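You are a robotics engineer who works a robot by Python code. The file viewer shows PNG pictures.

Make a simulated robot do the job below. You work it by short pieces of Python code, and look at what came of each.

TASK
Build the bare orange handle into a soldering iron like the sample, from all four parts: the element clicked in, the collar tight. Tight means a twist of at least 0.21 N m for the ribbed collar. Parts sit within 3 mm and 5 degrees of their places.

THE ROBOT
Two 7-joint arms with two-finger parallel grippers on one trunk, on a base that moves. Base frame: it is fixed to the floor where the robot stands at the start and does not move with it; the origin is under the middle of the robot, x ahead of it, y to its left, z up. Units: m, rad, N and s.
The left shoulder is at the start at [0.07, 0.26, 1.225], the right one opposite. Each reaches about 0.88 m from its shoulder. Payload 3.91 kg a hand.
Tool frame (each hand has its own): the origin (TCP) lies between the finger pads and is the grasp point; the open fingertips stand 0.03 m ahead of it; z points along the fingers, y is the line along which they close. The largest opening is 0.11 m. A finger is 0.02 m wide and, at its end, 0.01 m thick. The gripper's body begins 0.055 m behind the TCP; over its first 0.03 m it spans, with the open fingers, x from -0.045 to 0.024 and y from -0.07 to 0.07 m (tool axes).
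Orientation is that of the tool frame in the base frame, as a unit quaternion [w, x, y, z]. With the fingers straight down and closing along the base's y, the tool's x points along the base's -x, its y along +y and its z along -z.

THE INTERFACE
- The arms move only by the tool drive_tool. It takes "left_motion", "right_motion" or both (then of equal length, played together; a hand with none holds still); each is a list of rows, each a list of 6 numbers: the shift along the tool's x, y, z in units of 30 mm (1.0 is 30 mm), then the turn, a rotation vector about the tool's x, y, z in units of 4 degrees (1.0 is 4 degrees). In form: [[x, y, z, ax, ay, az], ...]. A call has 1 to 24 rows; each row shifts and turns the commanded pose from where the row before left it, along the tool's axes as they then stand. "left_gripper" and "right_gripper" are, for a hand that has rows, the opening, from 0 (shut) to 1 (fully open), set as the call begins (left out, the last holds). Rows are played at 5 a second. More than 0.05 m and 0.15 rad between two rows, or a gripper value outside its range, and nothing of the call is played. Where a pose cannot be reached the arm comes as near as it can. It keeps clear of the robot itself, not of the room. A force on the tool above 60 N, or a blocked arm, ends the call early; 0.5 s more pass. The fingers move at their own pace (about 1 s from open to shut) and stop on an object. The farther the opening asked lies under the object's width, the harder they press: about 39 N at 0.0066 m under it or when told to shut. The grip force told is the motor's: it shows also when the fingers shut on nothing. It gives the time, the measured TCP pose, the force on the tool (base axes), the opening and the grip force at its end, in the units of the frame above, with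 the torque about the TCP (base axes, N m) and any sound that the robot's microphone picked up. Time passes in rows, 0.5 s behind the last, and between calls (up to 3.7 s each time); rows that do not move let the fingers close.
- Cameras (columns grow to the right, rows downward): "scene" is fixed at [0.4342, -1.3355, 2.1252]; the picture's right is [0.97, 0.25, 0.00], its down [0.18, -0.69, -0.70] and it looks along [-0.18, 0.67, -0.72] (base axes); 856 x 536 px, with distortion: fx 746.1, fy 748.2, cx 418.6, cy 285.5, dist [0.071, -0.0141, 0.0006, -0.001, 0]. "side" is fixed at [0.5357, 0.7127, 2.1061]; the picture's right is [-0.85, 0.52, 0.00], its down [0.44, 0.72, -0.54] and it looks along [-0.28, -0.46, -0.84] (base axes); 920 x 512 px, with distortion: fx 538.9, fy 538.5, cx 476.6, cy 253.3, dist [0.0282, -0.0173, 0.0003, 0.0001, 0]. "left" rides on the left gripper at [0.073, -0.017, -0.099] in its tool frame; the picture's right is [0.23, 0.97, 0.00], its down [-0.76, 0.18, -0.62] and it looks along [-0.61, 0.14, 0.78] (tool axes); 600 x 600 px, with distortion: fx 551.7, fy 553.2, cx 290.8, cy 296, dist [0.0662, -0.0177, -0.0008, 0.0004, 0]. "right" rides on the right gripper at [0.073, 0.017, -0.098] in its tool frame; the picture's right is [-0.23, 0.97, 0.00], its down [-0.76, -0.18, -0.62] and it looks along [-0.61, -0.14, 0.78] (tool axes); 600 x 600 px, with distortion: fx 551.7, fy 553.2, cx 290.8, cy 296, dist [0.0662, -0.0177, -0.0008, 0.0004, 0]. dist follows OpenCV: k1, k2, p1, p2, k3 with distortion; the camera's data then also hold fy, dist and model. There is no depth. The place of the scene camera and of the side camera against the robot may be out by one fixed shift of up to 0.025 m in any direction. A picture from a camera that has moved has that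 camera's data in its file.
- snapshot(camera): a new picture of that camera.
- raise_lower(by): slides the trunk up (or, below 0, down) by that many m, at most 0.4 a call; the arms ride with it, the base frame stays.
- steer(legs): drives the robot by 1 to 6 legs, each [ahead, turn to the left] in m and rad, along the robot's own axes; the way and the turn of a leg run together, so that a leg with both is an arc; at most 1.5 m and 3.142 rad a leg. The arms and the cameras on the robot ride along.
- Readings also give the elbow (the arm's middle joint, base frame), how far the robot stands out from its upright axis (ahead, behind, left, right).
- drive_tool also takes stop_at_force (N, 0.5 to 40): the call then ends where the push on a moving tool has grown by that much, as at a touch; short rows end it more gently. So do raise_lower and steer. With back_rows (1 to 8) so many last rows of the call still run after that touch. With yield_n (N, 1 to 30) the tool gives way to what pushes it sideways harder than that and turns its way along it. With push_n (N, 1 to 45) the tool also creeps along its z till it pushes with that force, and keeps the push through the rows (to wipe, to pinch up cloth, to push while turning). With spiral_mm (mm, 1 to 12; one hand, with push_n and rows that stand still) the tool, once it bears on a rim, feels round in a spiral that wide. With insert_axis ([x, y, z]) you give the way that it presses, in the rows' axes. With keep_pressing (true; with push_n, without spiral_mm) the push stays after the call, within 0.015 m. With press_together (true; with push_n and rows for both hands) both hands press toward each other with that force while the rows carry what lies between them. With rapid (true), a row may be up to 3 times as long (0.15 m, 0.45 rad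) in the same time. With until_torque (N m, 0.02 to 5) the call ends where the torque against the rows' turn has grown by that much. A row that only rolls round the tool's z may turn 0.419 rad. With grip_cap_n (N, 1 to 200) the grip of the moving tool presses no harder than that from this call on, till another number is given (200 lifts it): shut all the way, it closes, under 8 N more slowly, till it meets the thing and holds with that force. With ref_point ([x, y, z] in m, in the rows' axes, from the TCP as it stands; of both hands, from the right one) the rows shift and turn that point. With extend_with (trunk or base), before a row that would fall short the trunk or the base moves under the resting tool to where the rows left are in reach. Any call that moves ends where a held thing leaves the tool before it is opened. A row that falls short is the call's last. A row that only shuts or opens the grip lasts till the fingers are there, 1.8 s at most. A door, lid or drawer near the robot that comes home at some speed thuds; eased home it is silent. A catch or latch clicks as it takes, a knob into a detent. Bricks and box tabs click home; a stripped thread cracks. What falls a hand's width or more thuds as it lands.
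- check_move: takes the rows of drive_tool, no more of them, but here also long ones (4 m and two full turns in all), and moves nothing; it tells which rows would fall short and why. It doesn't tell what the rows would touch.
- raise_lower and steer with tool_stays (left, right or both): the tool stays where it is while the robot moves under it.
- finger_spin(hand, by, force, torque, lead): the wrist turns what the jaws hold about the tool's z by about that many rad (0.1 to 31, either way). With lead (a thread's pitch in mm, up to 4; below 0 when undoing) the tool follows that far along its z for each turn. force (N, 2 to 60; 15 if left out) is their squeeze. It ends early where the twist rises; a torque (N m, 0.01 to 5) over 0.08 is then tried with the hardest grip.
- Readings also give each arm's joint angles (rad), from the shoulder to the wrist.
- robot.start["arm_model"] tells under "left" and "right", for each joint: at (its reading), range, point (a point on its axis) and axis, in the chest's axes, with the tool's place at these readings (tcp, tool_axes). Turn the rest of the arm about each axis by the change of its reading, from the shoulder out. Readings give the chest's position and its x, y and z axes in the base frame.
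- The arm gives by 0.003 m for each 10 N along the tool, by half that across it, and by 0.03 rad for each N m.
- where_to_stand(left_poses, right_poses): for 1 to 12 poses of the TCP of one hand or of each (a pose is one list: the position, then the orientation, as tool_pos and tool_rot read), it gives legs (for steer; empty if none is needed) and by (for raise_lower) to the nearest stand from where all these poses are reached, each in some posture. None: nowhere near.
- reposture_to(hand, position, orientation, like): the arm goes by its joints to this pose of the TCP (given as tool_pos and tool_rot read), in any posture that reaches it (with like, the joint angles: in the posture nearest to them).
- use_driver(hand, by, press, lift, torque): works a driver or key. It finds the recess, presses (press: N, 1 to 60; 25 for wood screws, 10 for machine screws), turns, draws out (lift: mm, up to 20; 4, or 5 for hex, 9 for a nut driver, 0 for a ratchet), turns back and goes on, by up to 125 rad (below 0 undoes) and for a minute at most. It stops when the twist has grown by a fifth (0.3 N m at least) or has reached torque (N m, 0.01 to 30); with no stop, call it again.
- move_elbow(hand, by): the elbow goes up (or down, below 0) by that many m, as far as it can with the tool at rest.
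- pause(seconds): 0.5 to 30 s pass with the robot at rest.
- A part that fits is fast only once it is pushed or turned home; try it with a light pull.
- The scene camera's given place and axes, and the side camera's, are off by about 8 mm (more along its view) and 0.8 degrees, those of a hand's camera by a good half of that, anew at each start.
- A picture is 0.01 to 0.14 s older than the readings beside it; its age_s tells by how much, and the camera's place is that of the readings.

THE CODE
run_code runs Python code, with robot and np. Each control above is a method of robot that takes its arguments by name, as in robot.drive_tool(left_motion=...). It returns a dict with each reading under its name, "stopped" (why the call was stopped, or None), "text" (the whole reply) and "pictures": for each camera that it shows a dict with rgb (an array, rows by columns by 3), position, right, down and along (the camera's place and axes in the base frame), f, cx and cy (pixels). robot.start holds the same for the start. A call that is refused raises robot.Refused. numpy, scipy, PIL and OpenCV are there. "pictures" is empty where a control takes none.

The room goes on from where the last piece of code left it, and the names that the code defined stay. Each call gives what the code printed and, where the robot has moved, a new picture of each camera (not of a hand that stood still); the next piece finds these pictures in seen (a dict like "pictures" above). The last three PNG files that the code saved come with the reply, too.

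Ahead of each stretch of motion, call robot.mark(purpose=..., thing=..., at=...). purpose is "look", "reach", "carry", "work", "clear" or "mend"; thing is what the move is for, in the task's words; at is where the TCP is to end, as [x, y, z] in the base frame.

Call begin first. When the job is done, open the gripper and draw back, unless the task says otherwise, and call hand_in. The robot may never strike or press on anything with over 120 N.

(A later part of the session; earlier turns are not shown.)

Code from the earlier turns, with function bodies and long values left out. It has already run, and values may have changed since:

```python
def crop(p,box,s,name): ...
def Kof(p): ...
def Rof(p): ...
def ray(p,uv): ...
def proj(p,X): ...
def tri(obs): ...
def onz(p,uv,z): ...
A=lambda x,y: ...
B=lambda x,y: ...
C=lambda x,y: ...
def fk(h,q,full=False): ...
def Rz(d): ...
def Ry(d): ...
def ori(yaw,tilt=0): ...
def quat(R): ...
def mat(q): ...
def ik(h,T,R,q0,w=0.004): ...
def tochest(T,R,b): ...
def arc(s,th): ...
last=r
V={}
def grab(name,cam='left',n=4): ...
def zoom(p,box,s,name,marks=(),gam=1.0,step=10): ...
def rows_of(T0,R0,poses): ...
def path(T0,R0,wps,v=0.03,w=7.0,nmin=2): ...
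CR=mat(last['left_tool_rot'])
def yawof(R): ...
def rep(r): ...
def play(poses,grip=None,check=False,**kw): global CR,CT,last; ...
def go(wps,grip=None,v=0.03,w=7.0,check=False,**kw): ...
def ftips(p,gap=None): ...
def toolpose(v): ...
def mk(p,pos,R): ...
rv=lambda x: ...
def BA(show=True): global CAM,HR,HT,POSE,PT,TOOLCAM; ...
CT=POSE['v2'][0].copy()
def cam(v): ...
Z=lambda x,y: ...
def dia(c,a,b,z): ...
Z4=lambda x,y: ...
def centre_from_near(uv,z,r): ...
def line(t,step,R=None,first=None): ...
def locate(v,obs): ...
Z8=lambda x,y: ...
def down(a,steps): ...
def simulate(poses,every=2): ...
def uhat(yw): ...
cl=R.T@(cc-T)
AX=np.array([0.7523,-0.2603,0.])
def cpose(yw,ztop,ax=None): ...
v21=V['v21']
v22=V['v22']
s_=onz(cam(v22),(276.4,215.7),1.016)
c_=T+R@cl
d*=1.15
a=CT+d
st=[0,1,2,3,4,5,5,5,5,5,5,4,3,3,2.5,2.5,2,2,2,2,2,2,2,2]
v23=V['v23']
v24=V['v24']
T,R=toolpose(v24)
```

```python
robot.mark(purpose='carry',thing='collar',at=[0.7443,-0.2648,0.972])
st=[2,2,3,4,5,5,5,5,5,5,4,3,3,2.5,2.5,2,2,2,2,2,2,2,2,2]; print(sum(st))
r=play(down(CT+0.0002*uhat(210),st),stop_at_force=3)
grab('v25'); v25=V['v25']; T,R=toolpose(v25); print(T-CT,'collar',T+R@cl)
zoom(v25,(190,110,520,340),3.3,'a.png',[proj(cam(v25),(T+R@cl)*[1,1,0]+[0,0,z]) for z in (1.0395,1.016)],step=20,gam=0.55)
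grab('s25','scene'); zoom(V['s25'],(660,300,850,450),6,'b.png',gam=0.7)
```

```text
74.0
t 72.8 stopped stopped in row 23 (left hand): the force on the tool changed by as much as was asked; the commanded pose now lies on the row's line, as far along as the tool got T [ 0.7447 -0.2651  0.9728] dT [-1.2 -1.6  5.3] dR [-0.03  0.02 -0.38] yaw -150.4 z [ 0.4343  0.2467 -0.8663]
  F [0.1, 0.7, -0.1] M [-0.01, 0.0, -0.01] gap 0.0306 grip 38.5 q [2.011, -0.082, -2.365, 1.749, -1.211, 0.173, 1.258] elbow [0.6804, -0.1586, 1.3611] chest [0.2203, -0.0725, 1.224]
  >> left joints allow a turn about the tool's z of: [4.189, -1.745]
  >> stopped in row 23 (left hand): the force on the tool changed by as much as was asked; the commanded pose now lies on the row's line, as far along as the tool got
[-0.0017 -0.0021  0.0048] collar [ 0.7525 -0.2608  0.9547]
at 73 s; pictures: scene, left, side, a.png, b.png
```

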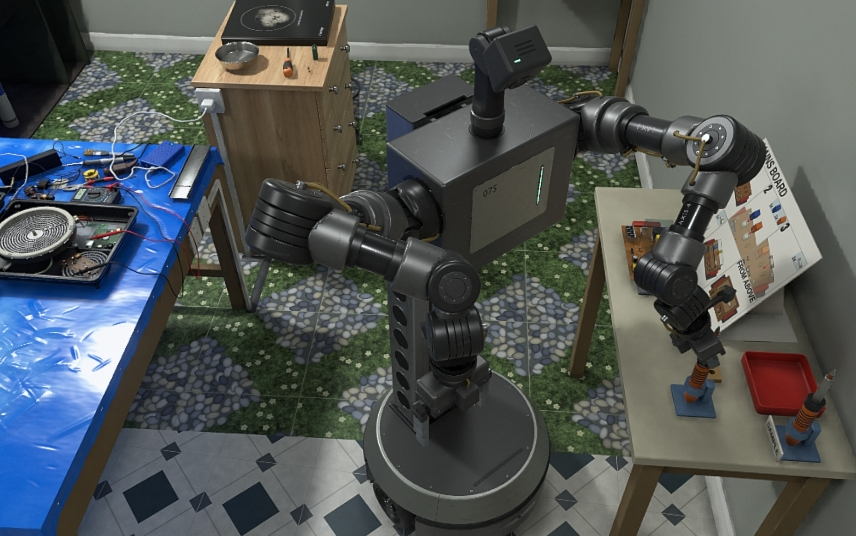

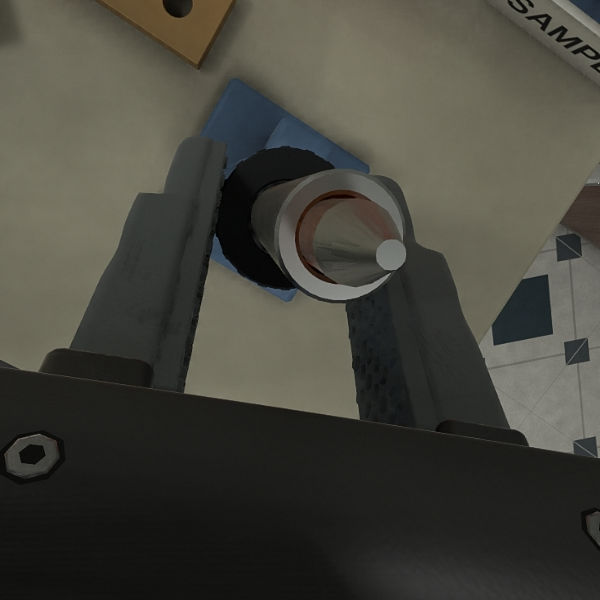

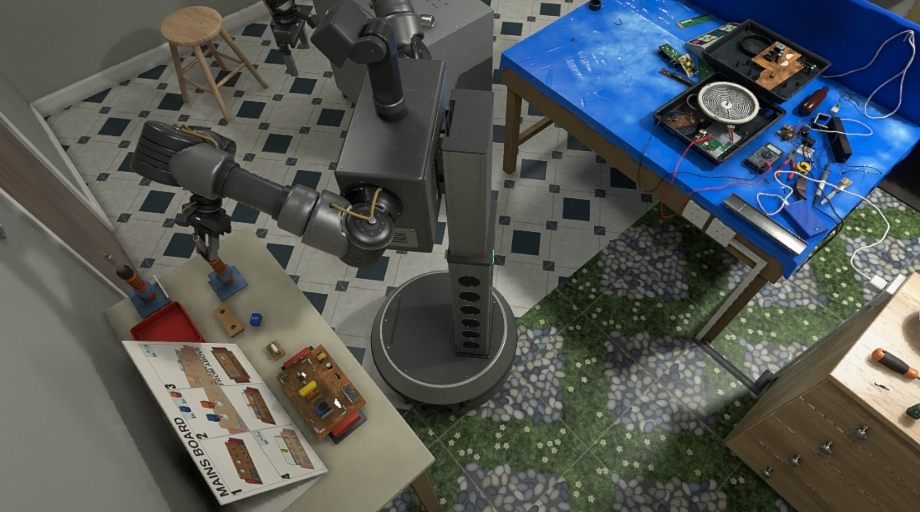

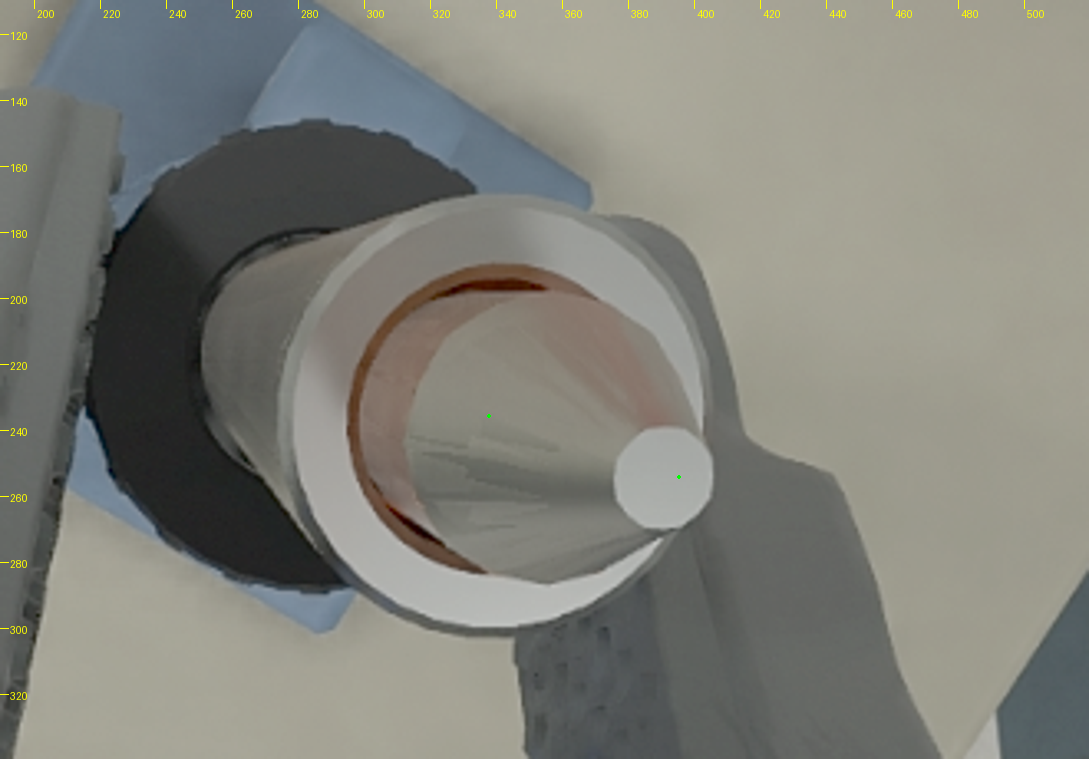

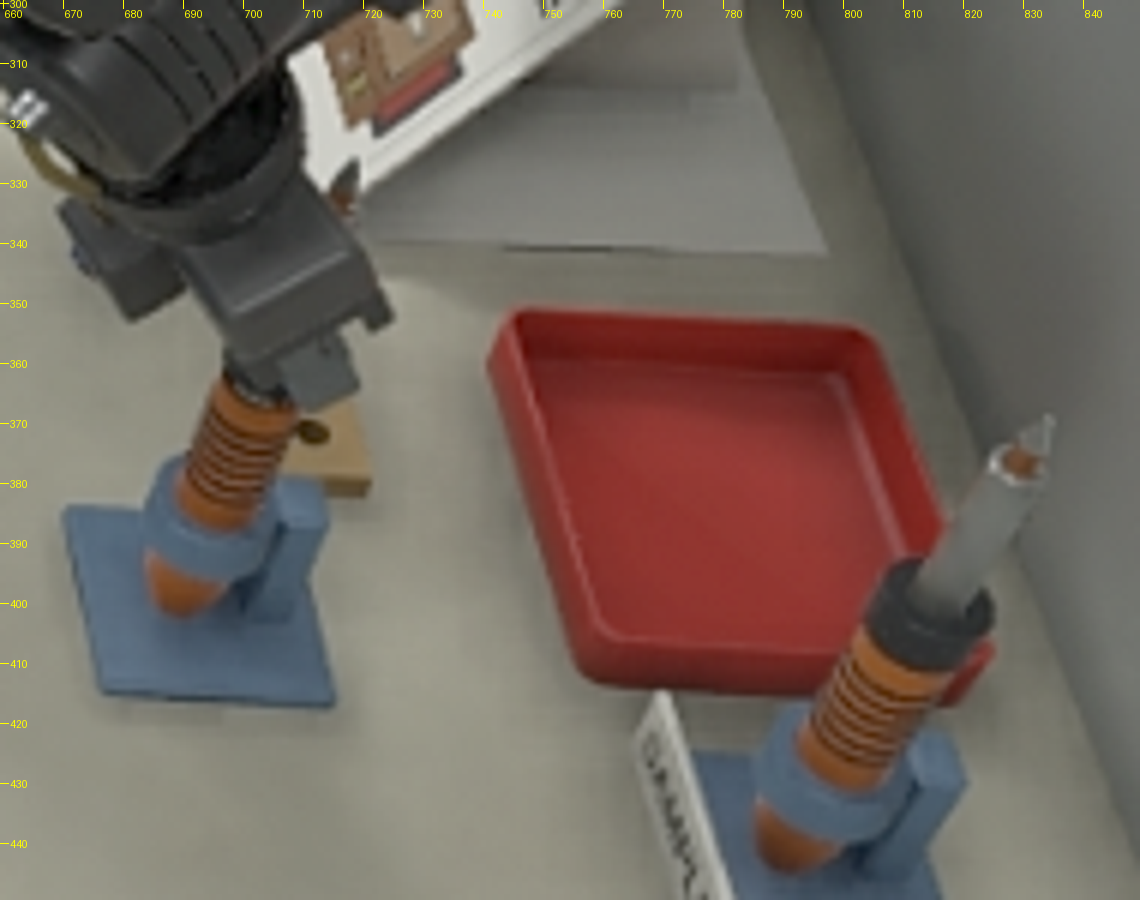

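```python
CT[2]=0.9722
DOWN=np.array([-0.5,0,np.sqrt(.75)])
def turn(steps,dz=0.0,**kw):
    global CT,CR,last
    tot=sum(abs(s) for s in steps) or 1
    rows=[[float(x) for x in list(DOWN*dz*abs(s)/tot/0.03)+list(DOWN*s/4)] for s in steps]
    r=robot.drive_tool(left_motion=rows,ref_point=[float(x) for x in cl],**kw); last=r
    c=CT+CR@cl-[0,0,dz]; CR=Rz(-sum(steps))@CR; CT=c-CR@cl; rep(r); state(r); return r
def state(r):
    T=np.array(r['left_tool_pos']);R=mat(r['left_tool_rot'])
    print('  collar',T+R@cl,'twist about axis',round(r['left_torque'][2]-np.cross(R@cl,r['left_force'])[2],3),'lean',np.degrees((R@-DOWN)[:2]).round(2))
robot.mark(purpose='work',thing='collar',at=[float(x) for x in cpose(30,0.9537,AX)[0]])
r=turn([4]+[172/22]*22+[4],push_n=3,insert_axis=[float(x) for x in DOWN],until_torque=0.25)
grab('v26'); v26=V['v26']; T,R=toolpose(v26); print('collar',T+R@cl)
zoom(v26,(190,110,520,340),3.3,'a.png',[proj(cam(v26),(T+R@cl)*[1,1,0]+[0,0,z]) for z in (1.0395,1.016)],step=20,gam=0.55)
grab('s26','scene'); zoom(V['s26'],(660,300,850,450),6,'b.png',gam=0.7)
```

```text
t 78.0 stopped None T [ 0.7612 -0.2551  0.9719] dT [-1.3 -1.2 -0.3] dR [-0.3   0.03 -0.16] yaw 29.8 z [-0.4342 -0.2533 -0.8644]
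  F [-1.6, 0.4, 0.9] M [-0.19, -0.15, 0.01] gap 0.0306 grip 38.7 q [1.965, 0.48, -2.435, 1.635, -0.447, 0.675, -2.224] elbow [0.7875, 0.0184, 1.336] chest [0.2198, -0.0726, 1.224]
  >> left joints allow a turn about the tool's z of: [0.698, -5.585]
  collar [ 0.7529 -0.2599  0.9543] twist about axis 0.021 lean [0.03 0.3 ]
collar [ 0.7518 -0.2607  0.9547]
at 78 s; pictures: scene, left, side, a.png, b.png
```

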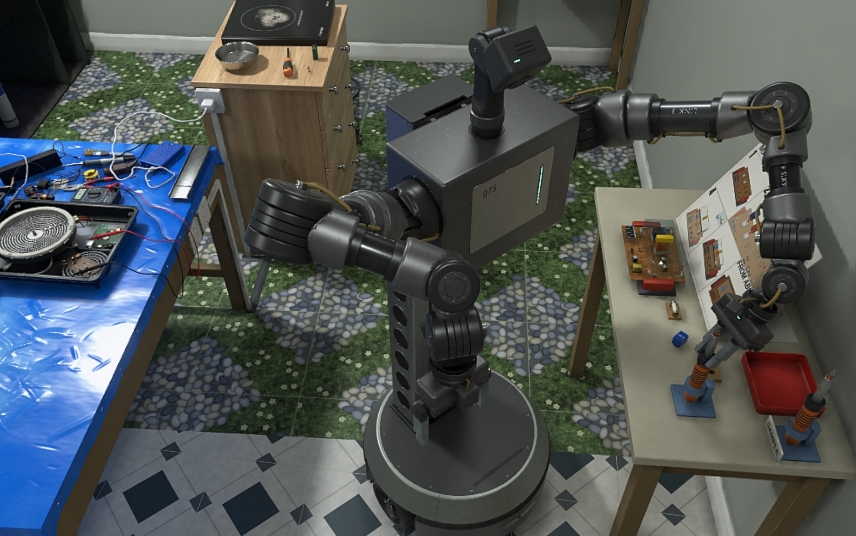

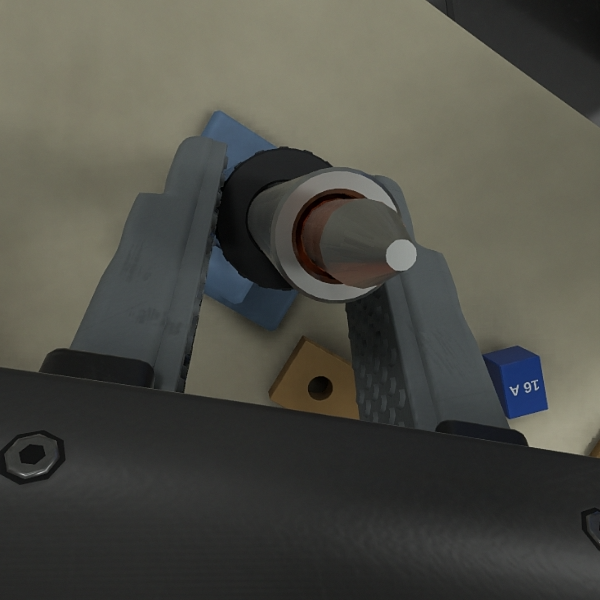

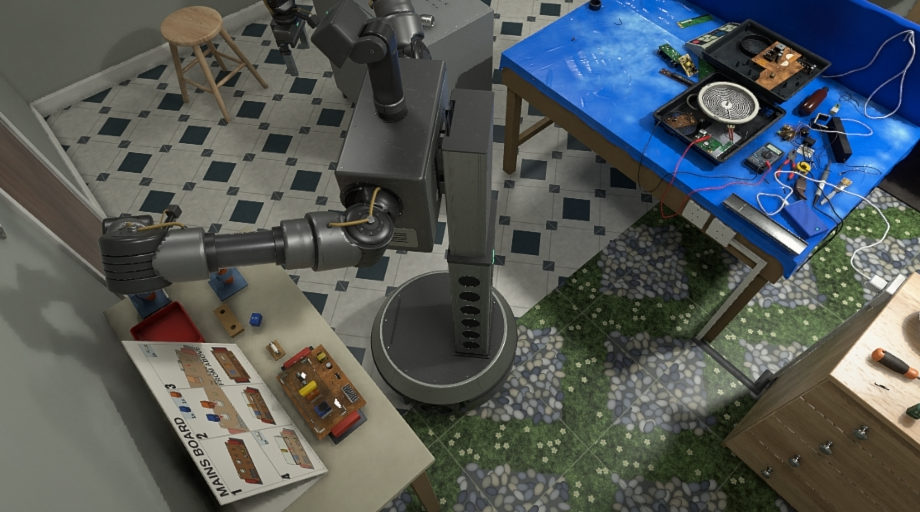

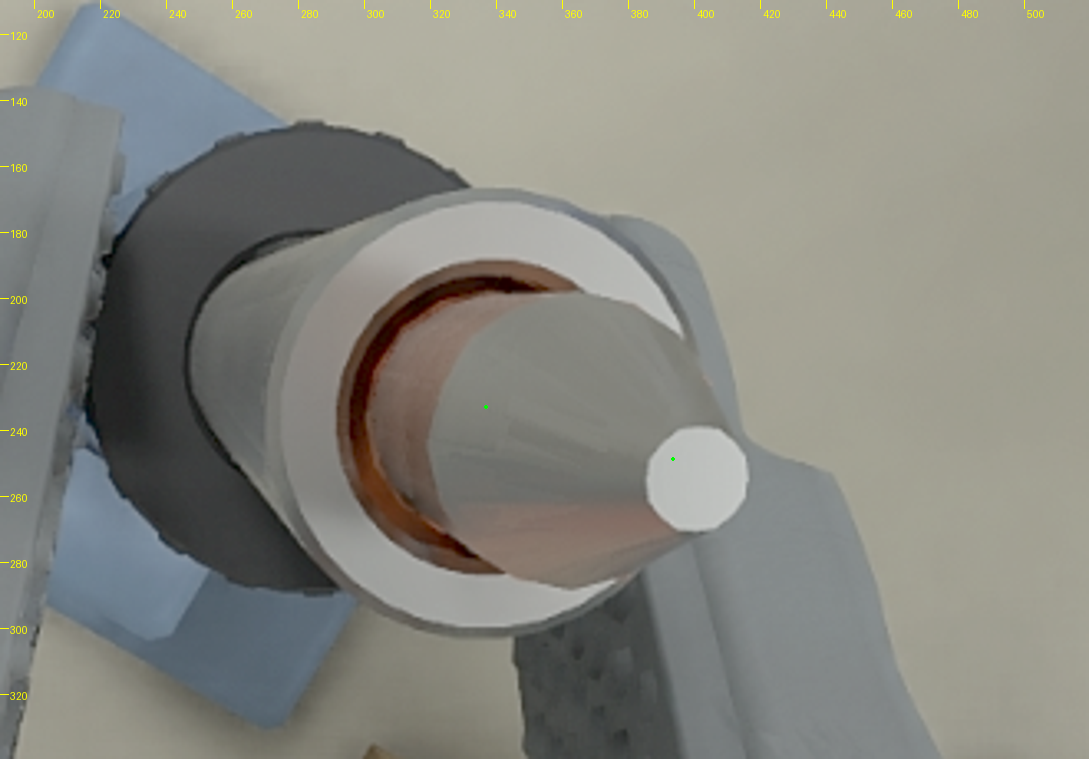

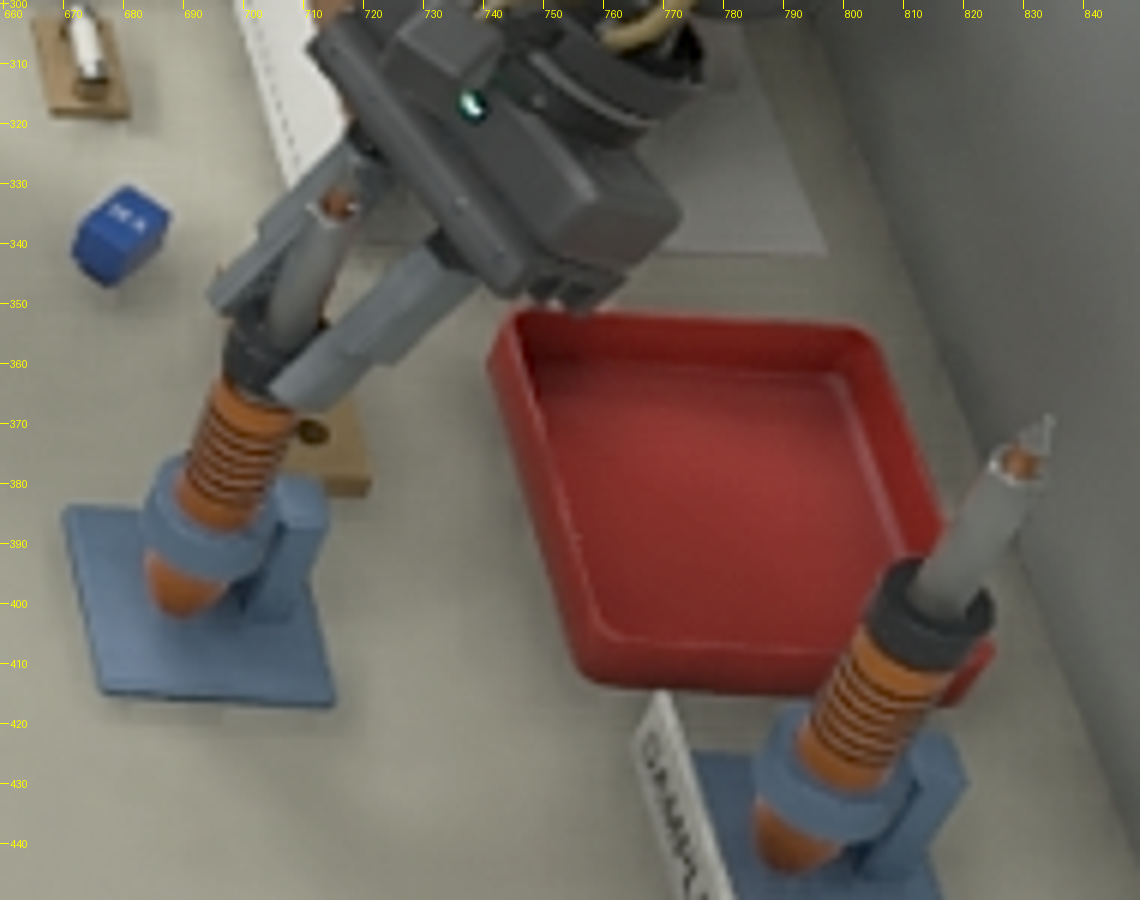

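```python
STROKE=[4]+[172/22]*22+[4]
robot.mark(purpose='work',thing='collar',at=[float(x) for x in cpose(210,0.9537,AX)[0]])
play([(CT,CR)],grip=0.043); state(last)
r=turn([-s for s in STROKE])
grab('v27'); v27=V['v27']; T,R=toolpose(v27); print('collar',T+R@cl)
zoom(v27,(170,110,500,340),3.3,'a.png',[proj(cam(v27),(T+R@cl)*[1,1,0]+[0,0,z]) for z in (1.0395,1.016)],step=20,gam=0.55)
```

```text
t 78.8 stopped None T [ 0.7615 -0.2557  0.9713] dT [-1.  -1.8 -0.9] dR [-0.29 -0.08  0.19] yaw 30.2 z [-0.431  -0.2559 -0.8653]
  F [0.0, 0.0, -0.5] M [-0.02, 0.02, 0.0] gap 0.0435 grip 0.1 q [1.965, 0.483, -2.433, 1.635, -0.447, 0.67, -2.218] elbow [0.7871, 0.0198, 1.336] chest [0.2203, -0.0725, 1.224]
  >> left_mean force: [-1.39, -0.26, 0.47]
  >> right_mean force: [-0.16, 0.15, -0.14]
  >> left joints allow a turn about the tool's z of: [0.698, -5.585]
  collar [ 0.7533 -0.2606  0.9537] twist about axis 0.0 lean [-0.08  0.29]
t 84.2 stopped None T [ 0.7437 -0.2646  0.971 ] dT [-2.2 -1.1 -1.2] dR [-0.03  0.22  0.37] yaw -149.6 z [ 0.4281  0.2522 -0.8678]
  F [1.3, 0.2, -0.6] M [0.01, -0.01, 0.02] gap 0.0435 grip 0.1 q [1.955, -0.04, -2.274, 1.728, -1.325, 0.129, 1.239] elbow [0.6933, -0.1576, 1.3489] chest [0.221, -0.0728, 1.225]
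  >> left joints allow a turn about the tool's z of: [4.189, -1.745]
  collar [ 0.7519 -0.2598  0.9534] twist about axis 0.025 lean [0.22 0.04]
collar [ 0.7519 -0.2611  0.9542]
at 84 s; pictures: scene, left, side, a.png
```

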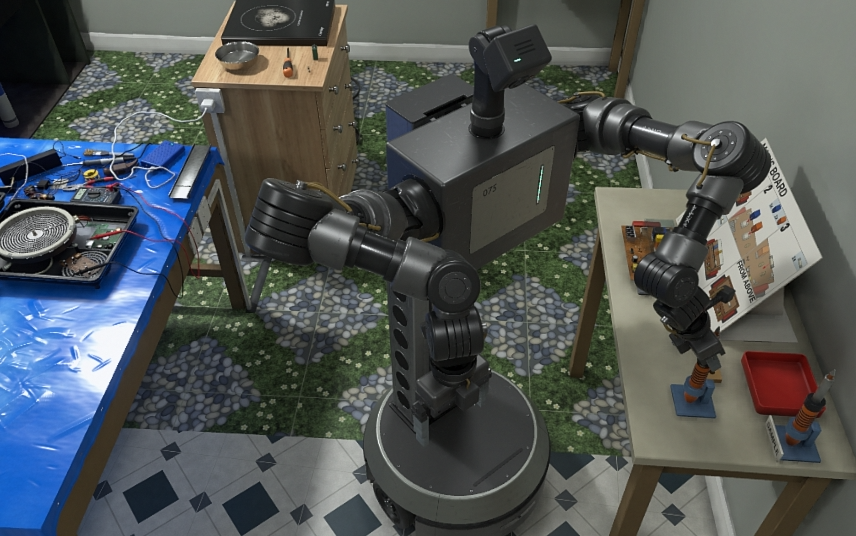

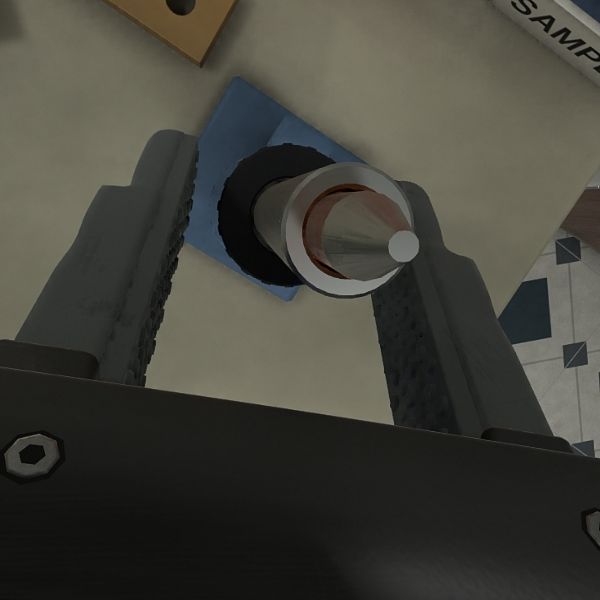

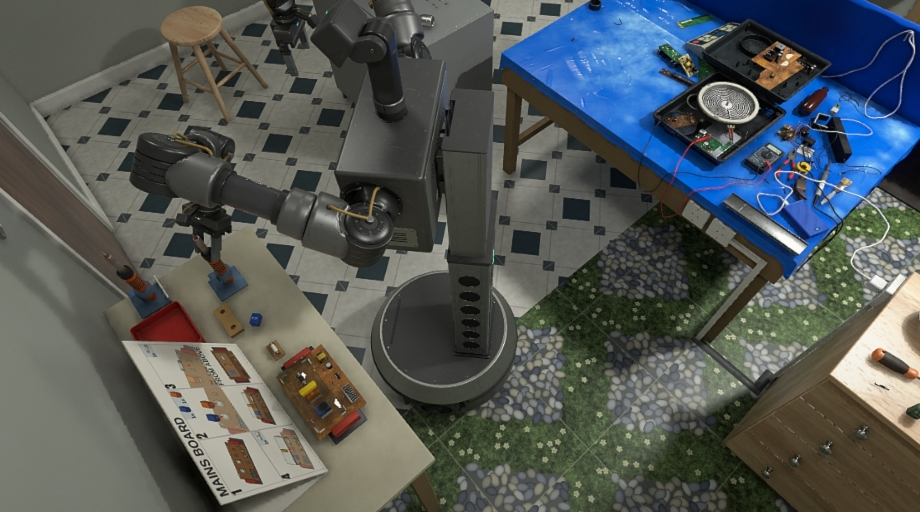

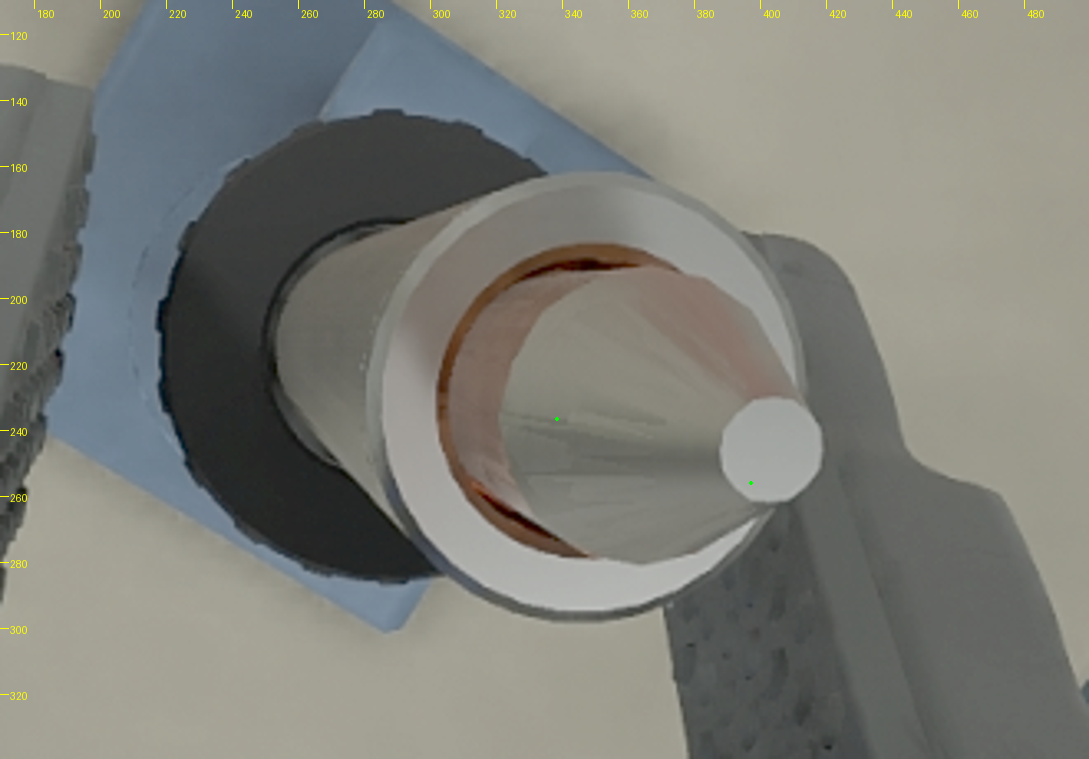

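```python
def stroke(name,ut=0.22):
    robot.mark(purpose='work',thing='collar',at=[float(x) for x in cpose(30,0.952,AX)[0]])
    play([(CT,CR)],grip=0.0); state(last)
    r=turn(STROKE,push_n=3,insert_axis=[float(x) for x in DOWN],until_torque=ut)
    grab(name); v=V[name]; T,R=toolpose(v); print('collar',T+R@cl)
    zoom(v,(190,110,520,340),3.3,'a.png',step=20,gam=0.55)
    grab('s'+name,'scene'); zoom(V['s'+name],(660,300,850,450),6,'b.png',gam=0.7)
    return r
r=stroke('v28')
```

```text
t 85.2 stopped None T [ 0.7441 -0.2649  0.9708] dT [-1.8 -1.4 -1.4] dR [-0.11  0.11 -0.16] yaw -150.2 z [ 0.432   0.2471 -0.8674]
  F [0.9, -2.9, 1.0] M [0.01, 0.01, -0.03] gap 0.0304 grip 38.7 q [1.955, -0.04, -2.272, 1.731, -1.323, 0.126, 1.236] elbow [0.6933, -0.1576, 1.3489] chest [0.2215, -0.073, 1.225]
  >> left_mean force: [0.29, -0.83, 0.14]
  >> right_mean force: [-0.03, 0.17, -0.06]
  >> left joints allow a turn about the tool's z of: [4.189, -1.745]
  collar [ 0.7524 -0.2602  0.9532] twist about axis -0.002 lean [0.11 0.11]
t 90.5 stopped None T [ 0.7602 -0.2556  0.97  ] dT [-2.3 -1.7 -2.2] dR [-0.24 -0.06 -0.05] yaw 30.0 z [-0.4322 -0.2533 -0.8654]
  F [0.9, -2.3, -0.1] M [-0.21, -0.09, 0.02] gap 0.0303 grip 39.2 q [1.915, 0.52, -2.314, 1.627, -0.585, 0.648, -2.285] elbow [0.7949, 0.0256, 1.3202] chest [0.2193, -0.0729, 1.2236]
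  >> left joints allow a turn about the tool's z of: [0.698, -5.585]
  collar [ 0.7519 -0.2604  0.9524] twist about axis -0.003 lean [-0.06  0.24]
collar [ 0.7521 -0.2604  0.9527]
at 91 s; pictures: scene, left, side, a.png, b.png
```

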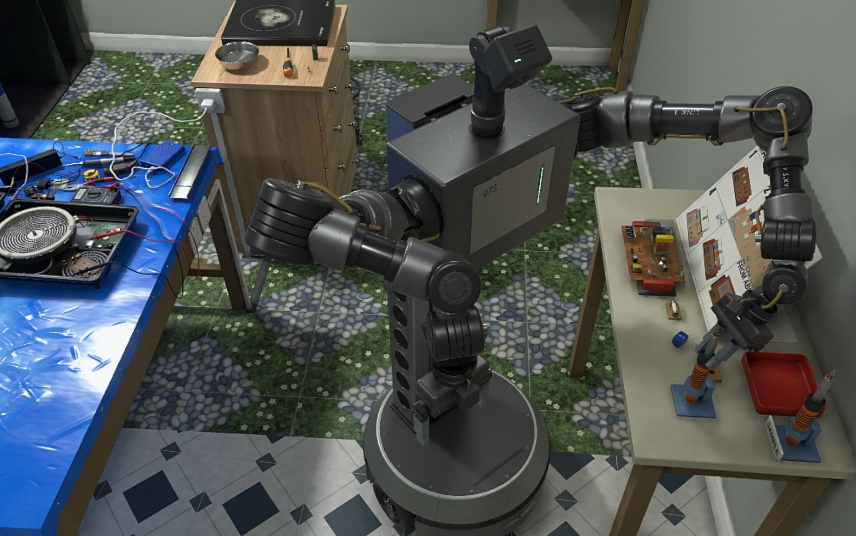

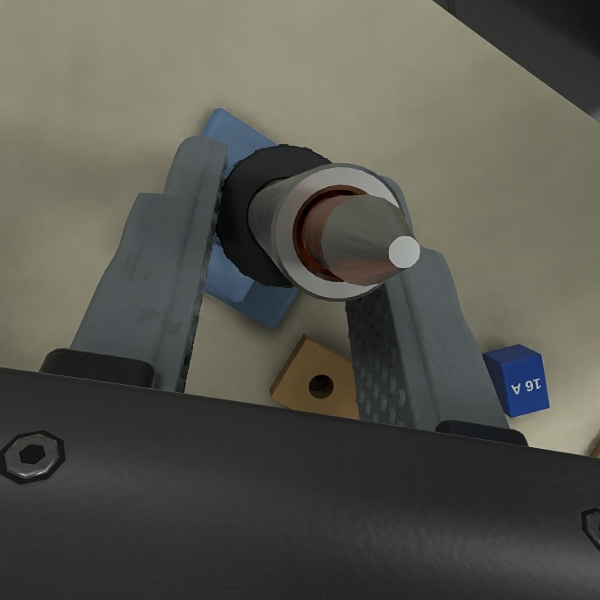

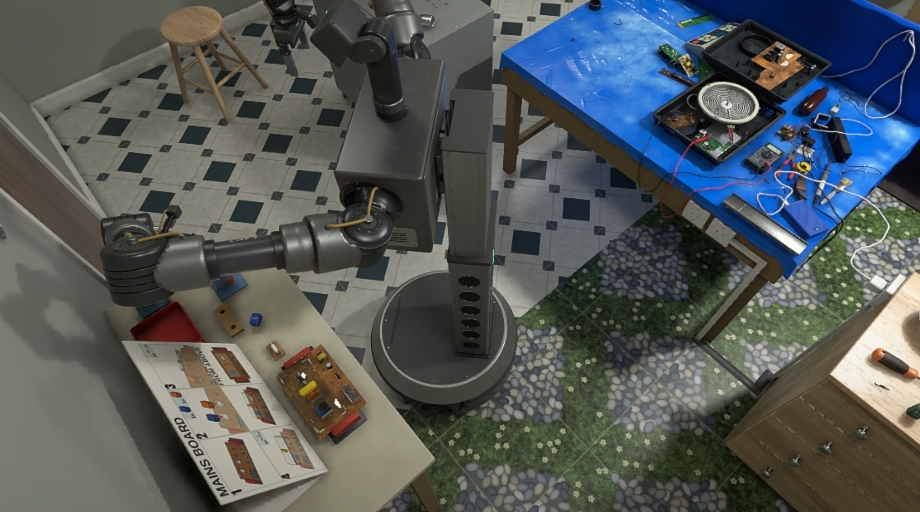

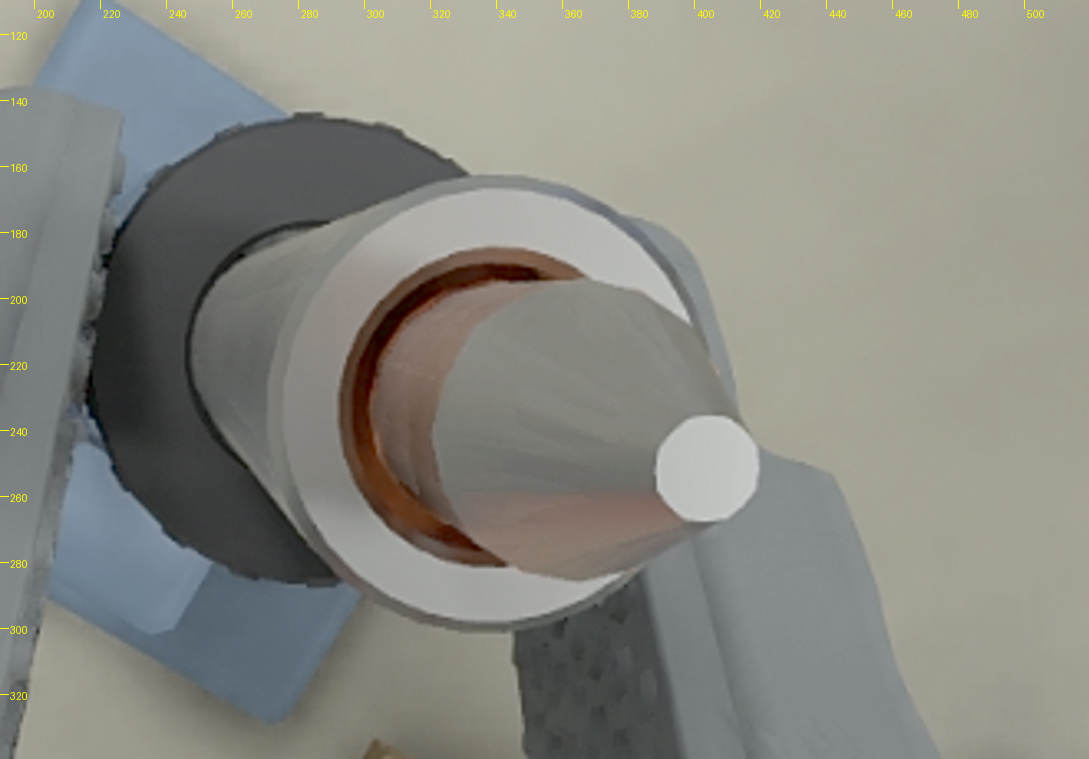

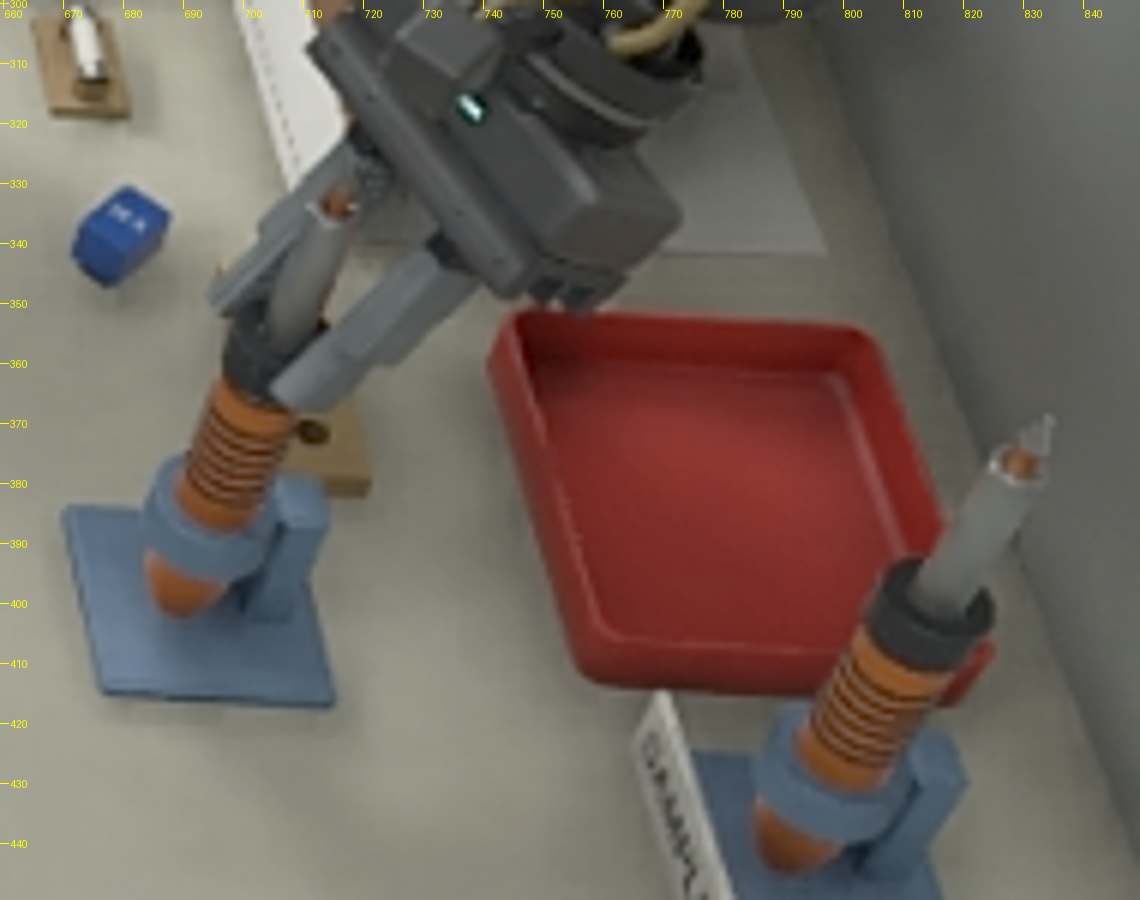

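```python
def back():
    robot.mark(purpose='work',thing='collar',at=[float(x) for x in cpose(210,0.952,AX)[0]])
    play([(CT,CR)],grip=0.043); state(last)
    turn([-s for s in STROKE])
def stroke(name,ut=0.15,cap=13):
    robot.mark(purpose='work',thing='collar',at=[float(x) for x in cpose(30,0.951,AX)[0]])
    play([(CT,CR)],grip=0.0,grip_cap_n=cap); state(last)
    r=turn(STROKE,push_n=3,insert_axis=[float(x) for x in DOWN],until_torque=ut)
    grab(name); v=V[name]; T,R=toolpose(v); print('collar',T+R@cl)
    zoom(v,(190,110,520,340),3.3,'a.png',step=20,gam=0.55)
    return r
back()
c=np.array(last['left_tool_pos'])+mat(last['left_tool_rot'])@cl
assert np.linalg.norm((c-AX)[:2])<0.0025
r=stroke('v29')
```

```text
t 91.4 stopped None T [ 0.7606 -0.2541  0.9702] dT [-1.9 -0.2 -2. ] dR [-0.05 -0.04 -0.24] yaw 29.8 z [-0.4334 -0.2489 -0.8661]
  F [-0.4, 0.8, 0.3] M [0.0, 0.05, 0.01] gap 0.0431 grip 0.0 q [1.913, 0.52, -2.314, 1.627, -0.585, 0.648, -2.285] elbow [0.7949, 0.0256, 1.3202] chest [0.219, -0.0729, 1.2236]
  >> left_mean force: [0.36, -1.09, 0.19]
  >> right_mean force: [-0.27, 0.01, -0.3]
  >> left joints allow a turn about the tool's z of: [0.698, -5.585]
  collar [ 0.7523 -0.2588  0.9526] twist about axis 0.019 lean [-0.04  0.05]
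t 96.6 stopped None T [ 0.7445 -0.2646  0.9704] dT [-1.4 -1.1 -1.8] dR [-0.08  0.09  0.22] yaw -149.8 z [ 0.4307  0.2504 -0.8671]
  F [0.5, -1.1, 0.0] M [-0.01, -0.03, 0.0] gap 0.0431 grip 0.1 q [1.97, -0.051, -2.299, 1.733, -1.295, 0.143, 1.243] elbow [0.6899, -0.1557, 1.3494] chest [0.2205, -0.0733, 1.2219]
  >> left joints allow a turn about the tool's z of: [4.189, -1.745]
  collar [ 0.7527 -0.2598  0.9528] twist about axis 0.011 lean [0.09 0.08]
t 98.0 stopped None T [ 0.7446 -0.2641  0.9703] dT [-1.3 -0.6 -1.9] dR [0.16 0.16 0.17] yaw -149.8 z [ 0.4299  0.2537 -0.8665]
  F [2.1, -1.8, 0.1] M [0.06, 0.03, -0.02] gap 0.0309 grip 11.0 q [1.977, -0.059, -2.318, 1.737, -1.274, 0.148, 1.25] elbow [0.6877, -0.1626, 1.353] chest [0.2203, -0.0741, 1.2238]
  >> left_mean force: [0.65, -0.29, -0.16]
  >> right_mean force: [-0.12, 0.0, -0.06]
  >> left joints allow a turn about the tool's z of: [4.189, -1.745]
  collar [ 0.7528 -0.2593  0.9527] twist about axis 0.005 lean [ 0.16 -0.16]
t 103.3 stopped None T [ 0.7598 -0.2546  0.9674] dT [-2.7 -0.7 -4.8] dR [-0.22  0.06  0.16] yaw 30.2 z [-0.4332 -0.2544 -0.8646]
  F [-1.2, -3.3, 2.9] M [-0.06, 0.1, 0.05] gap 0.0305 grip 10.0 q [1.936, 0.504, -2.372, 1.634, -0.517, 0.654, -2.253] elbow [0.7919, 0.0225, 1.3262] chest [0.2198, -0.0742, 1.2238]
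  >> left joints allow a turn about the tool's z of: [0.698, -5.585]
  collar [ 0.7515 -0.2595  0.9498] twist about axis 0.028 lean [0.06 0.22]
collar [ 0.7516 -0.2606  0.9504]
at 103 s; pictures: scene, side, a.png
```

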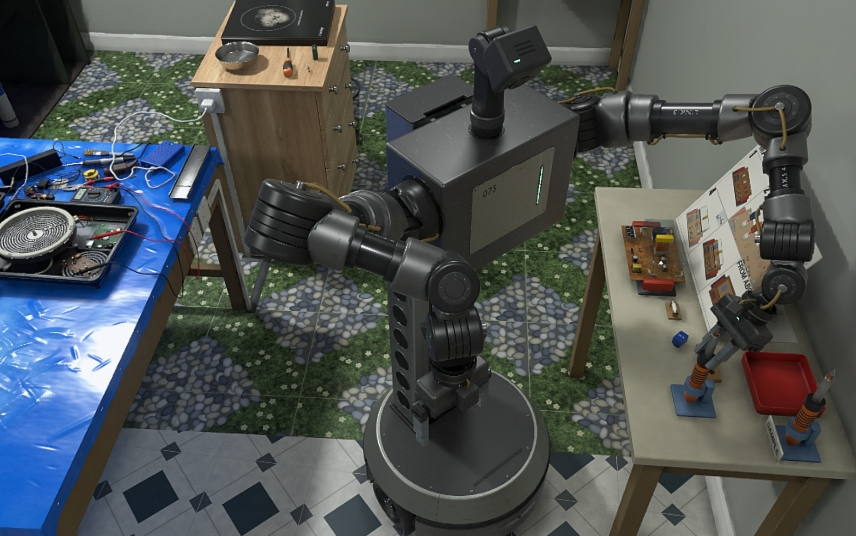

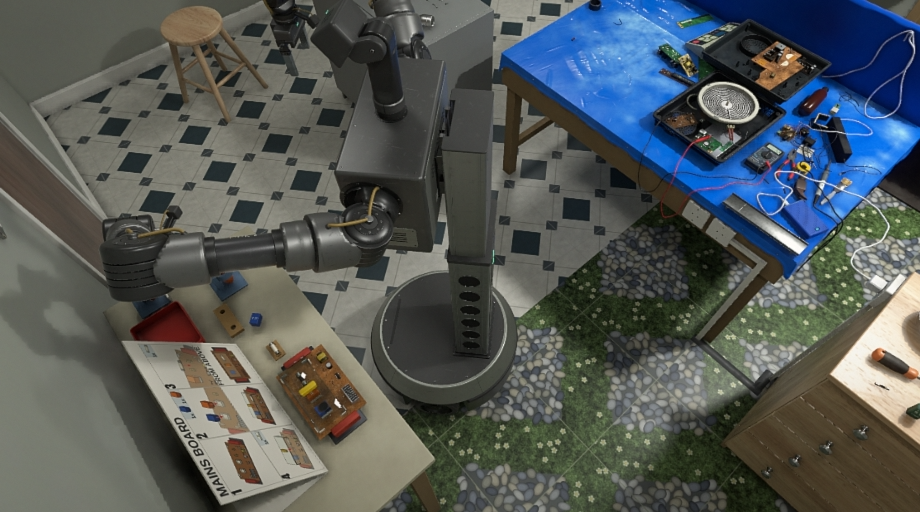

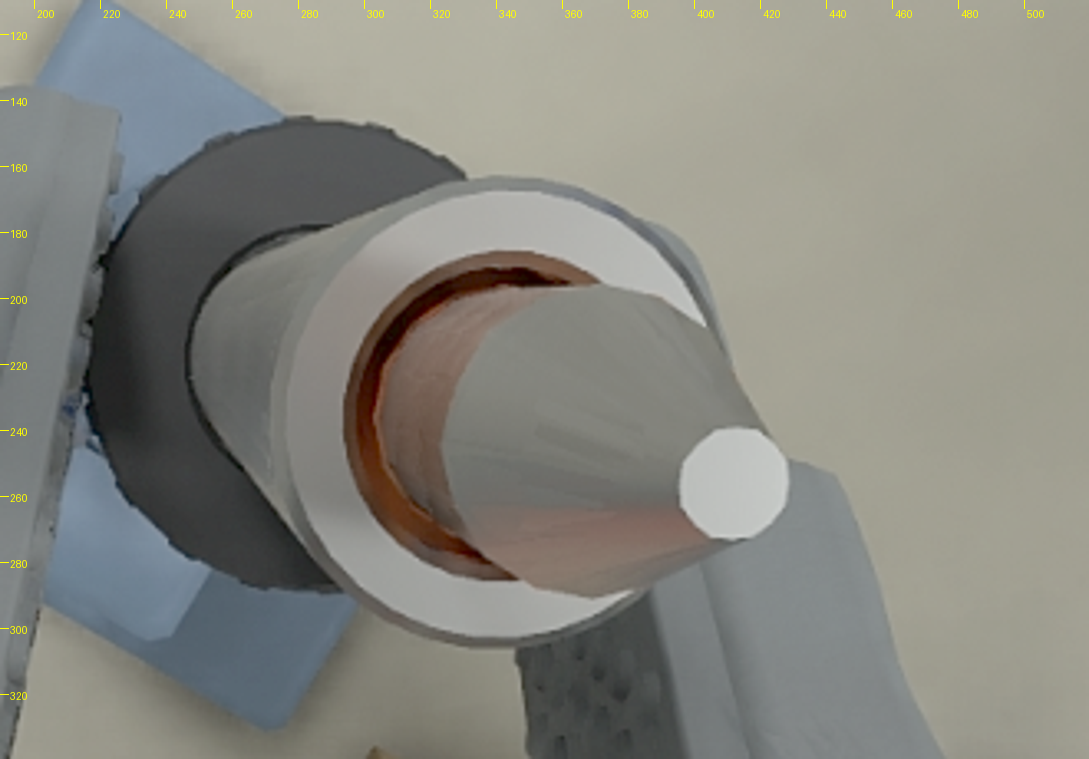

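```python
def back(dz=0):
    robot.mark(purpose='work',thing='collar',at=[float(x) for x in cpose(210,0.951,AX)[0]])
    play([(CT,CR)],grip=0.043); state(last)
    turn([-s for s in STROKE],dz=dz)
    c=np.array(last['left_tool_pos'])+mat(last['left_tool_rot'])@cl
    assert np.linalg.norm((c-AX)[:2])<0.0025
def stroke(name,ut=0.13,cap=14):
    robot.mark(purpose='work',thing='collar',at=[float(x) for x in cpose(30,0.950,AX)[0]])
    play([(CT,CR)],grip=0.0,grip_cap_n=cap); state(last); grab(name+'a'); zoom(V[name+'a'],(190,110,520,340),3.3,'b.png',step=20,gam=0.55)
    r=turn(STROKE,push_n=2,insert_axis=[float(x) for x in DOWN],until_torque=ut)
    grab(name); v=V[name]; T,R=toolpose(v); print('collar',T+R@cl)
    zoom(v,(190,110,520,340),3.3,'a.png',step=20,gam=0.55)
    return r
back(dz=-0.001)
r=stroke('v30')
```

```text
t 103.9 stopped None T [ 0.7613 -0.2544  0.9667] dT [-1.2 -0.5 -5.5] dR [0.16 0.04 0.19] yaw 30.2 z [-0.4329 -0.2489 -0.8664]
  F [0.2, -0.5, -0.1] M [0.05, 0.0, 0.02] gap 0.0429 grip 0.0 q [1.934, 0.501, -2.374, 1.627, -0.52, 0.661, -2.253] elbow [0.793, 0.0252, 1.323] chest [0.2193, -0.0742, 1.2237]
  >> left_mean force: [-0.2, -1.39, 1.55]
  >> right_mean force: [0.02, -0.1, 0.17]
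  >> left joints allow a turn about the tool's z of: [0.698, -5.585]
  collar [ 0.753  -0.2591  0.9491] twist about axis 0.015 lean [ 0.04 -0.16]
t 109.1 stopped None T [ 0.7442 -0.263   0.9682] dT [-1.7  0.5 -5. ] dR [0.02 0.12 0.25] yaw -149.7 z [ 0.4301  0.2522 -0.8668]
  F [-0.7, 0.6, 0.1] M [0.03, -0.01, 0.02] gap 0.0429 grip 0.0 q [1.963, -0.052, -2.304, 1.735, -1.29, 0.136, 1.25] elbow [0.6936, -0.159, 1.3448] chest [0.2195, -0.0744, 1.224]
  >> left joints allow a turn about the tool's z of: [4.189, -1.745]
  collar [ 0.7524 -0.2582  0.9506] twist about axis 0.012 lean [ 0.12 -0.02]
t 110.5 stopped None T [ 0.7428 -0.2651  0.9664] dT [-3.1 -1.6 -6.8] dR [-0.03 -0.01  0.11] yaw -149.9 z [ 0.4327  0.2504 -0.8661]
  F [0.3, -2.2, 0.8] M [-0.02, -0.04, -0.01] gap 0.0307 grip 11.4 q [1.962, -0.052, -2.304, 1.733, -1.29, 0.134, 1.25] elbow [0.692, -0.1573, 1.3453] chest [0.2192, -0.0735, 1.2247]
  >> left_mean force: [0.49, -0.98, 0.06]
  >> right_mean force: [-0.05, 0.02, 0.08]
  >> left joints allow a turn about the tool's z of: [4.189, -1.745]
  collar [ 0.7511 -0.2603  0.9488] twist about axis 0.01 lean [-0.01  0.03]
t 115.7 stopped None T [ 0.761  -0.2555  0.9662] dT [-1.5 -1.6 -7. ] dR [-0.28  0.19  0.07] yaw 30.1 z [-0.4355 -0.2548 -0.8634]
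  F [0.4, -4.6, 0.0] M [0.0, 0.06, 0.08] gap 0.0307 grip 11.4 q [1.923, 0.51, -2.354, 1.628, -0.534, 0.654, -2.265] elbow [0.7964, 0.0229, 1.3192] chest [0.2191, -0.0744, 1.2235]
  >> left joints allow a turn about the tool's z of: [0.698, -5.585]
  collar [ 0.7527 -0.2604  0.9487] twist about axis 0.04 lean [0.19 0.28]
collar [ 0.7518 -0.2606  0.9488]
at 116 s; pictures: scene, side, b.png, a.png
```

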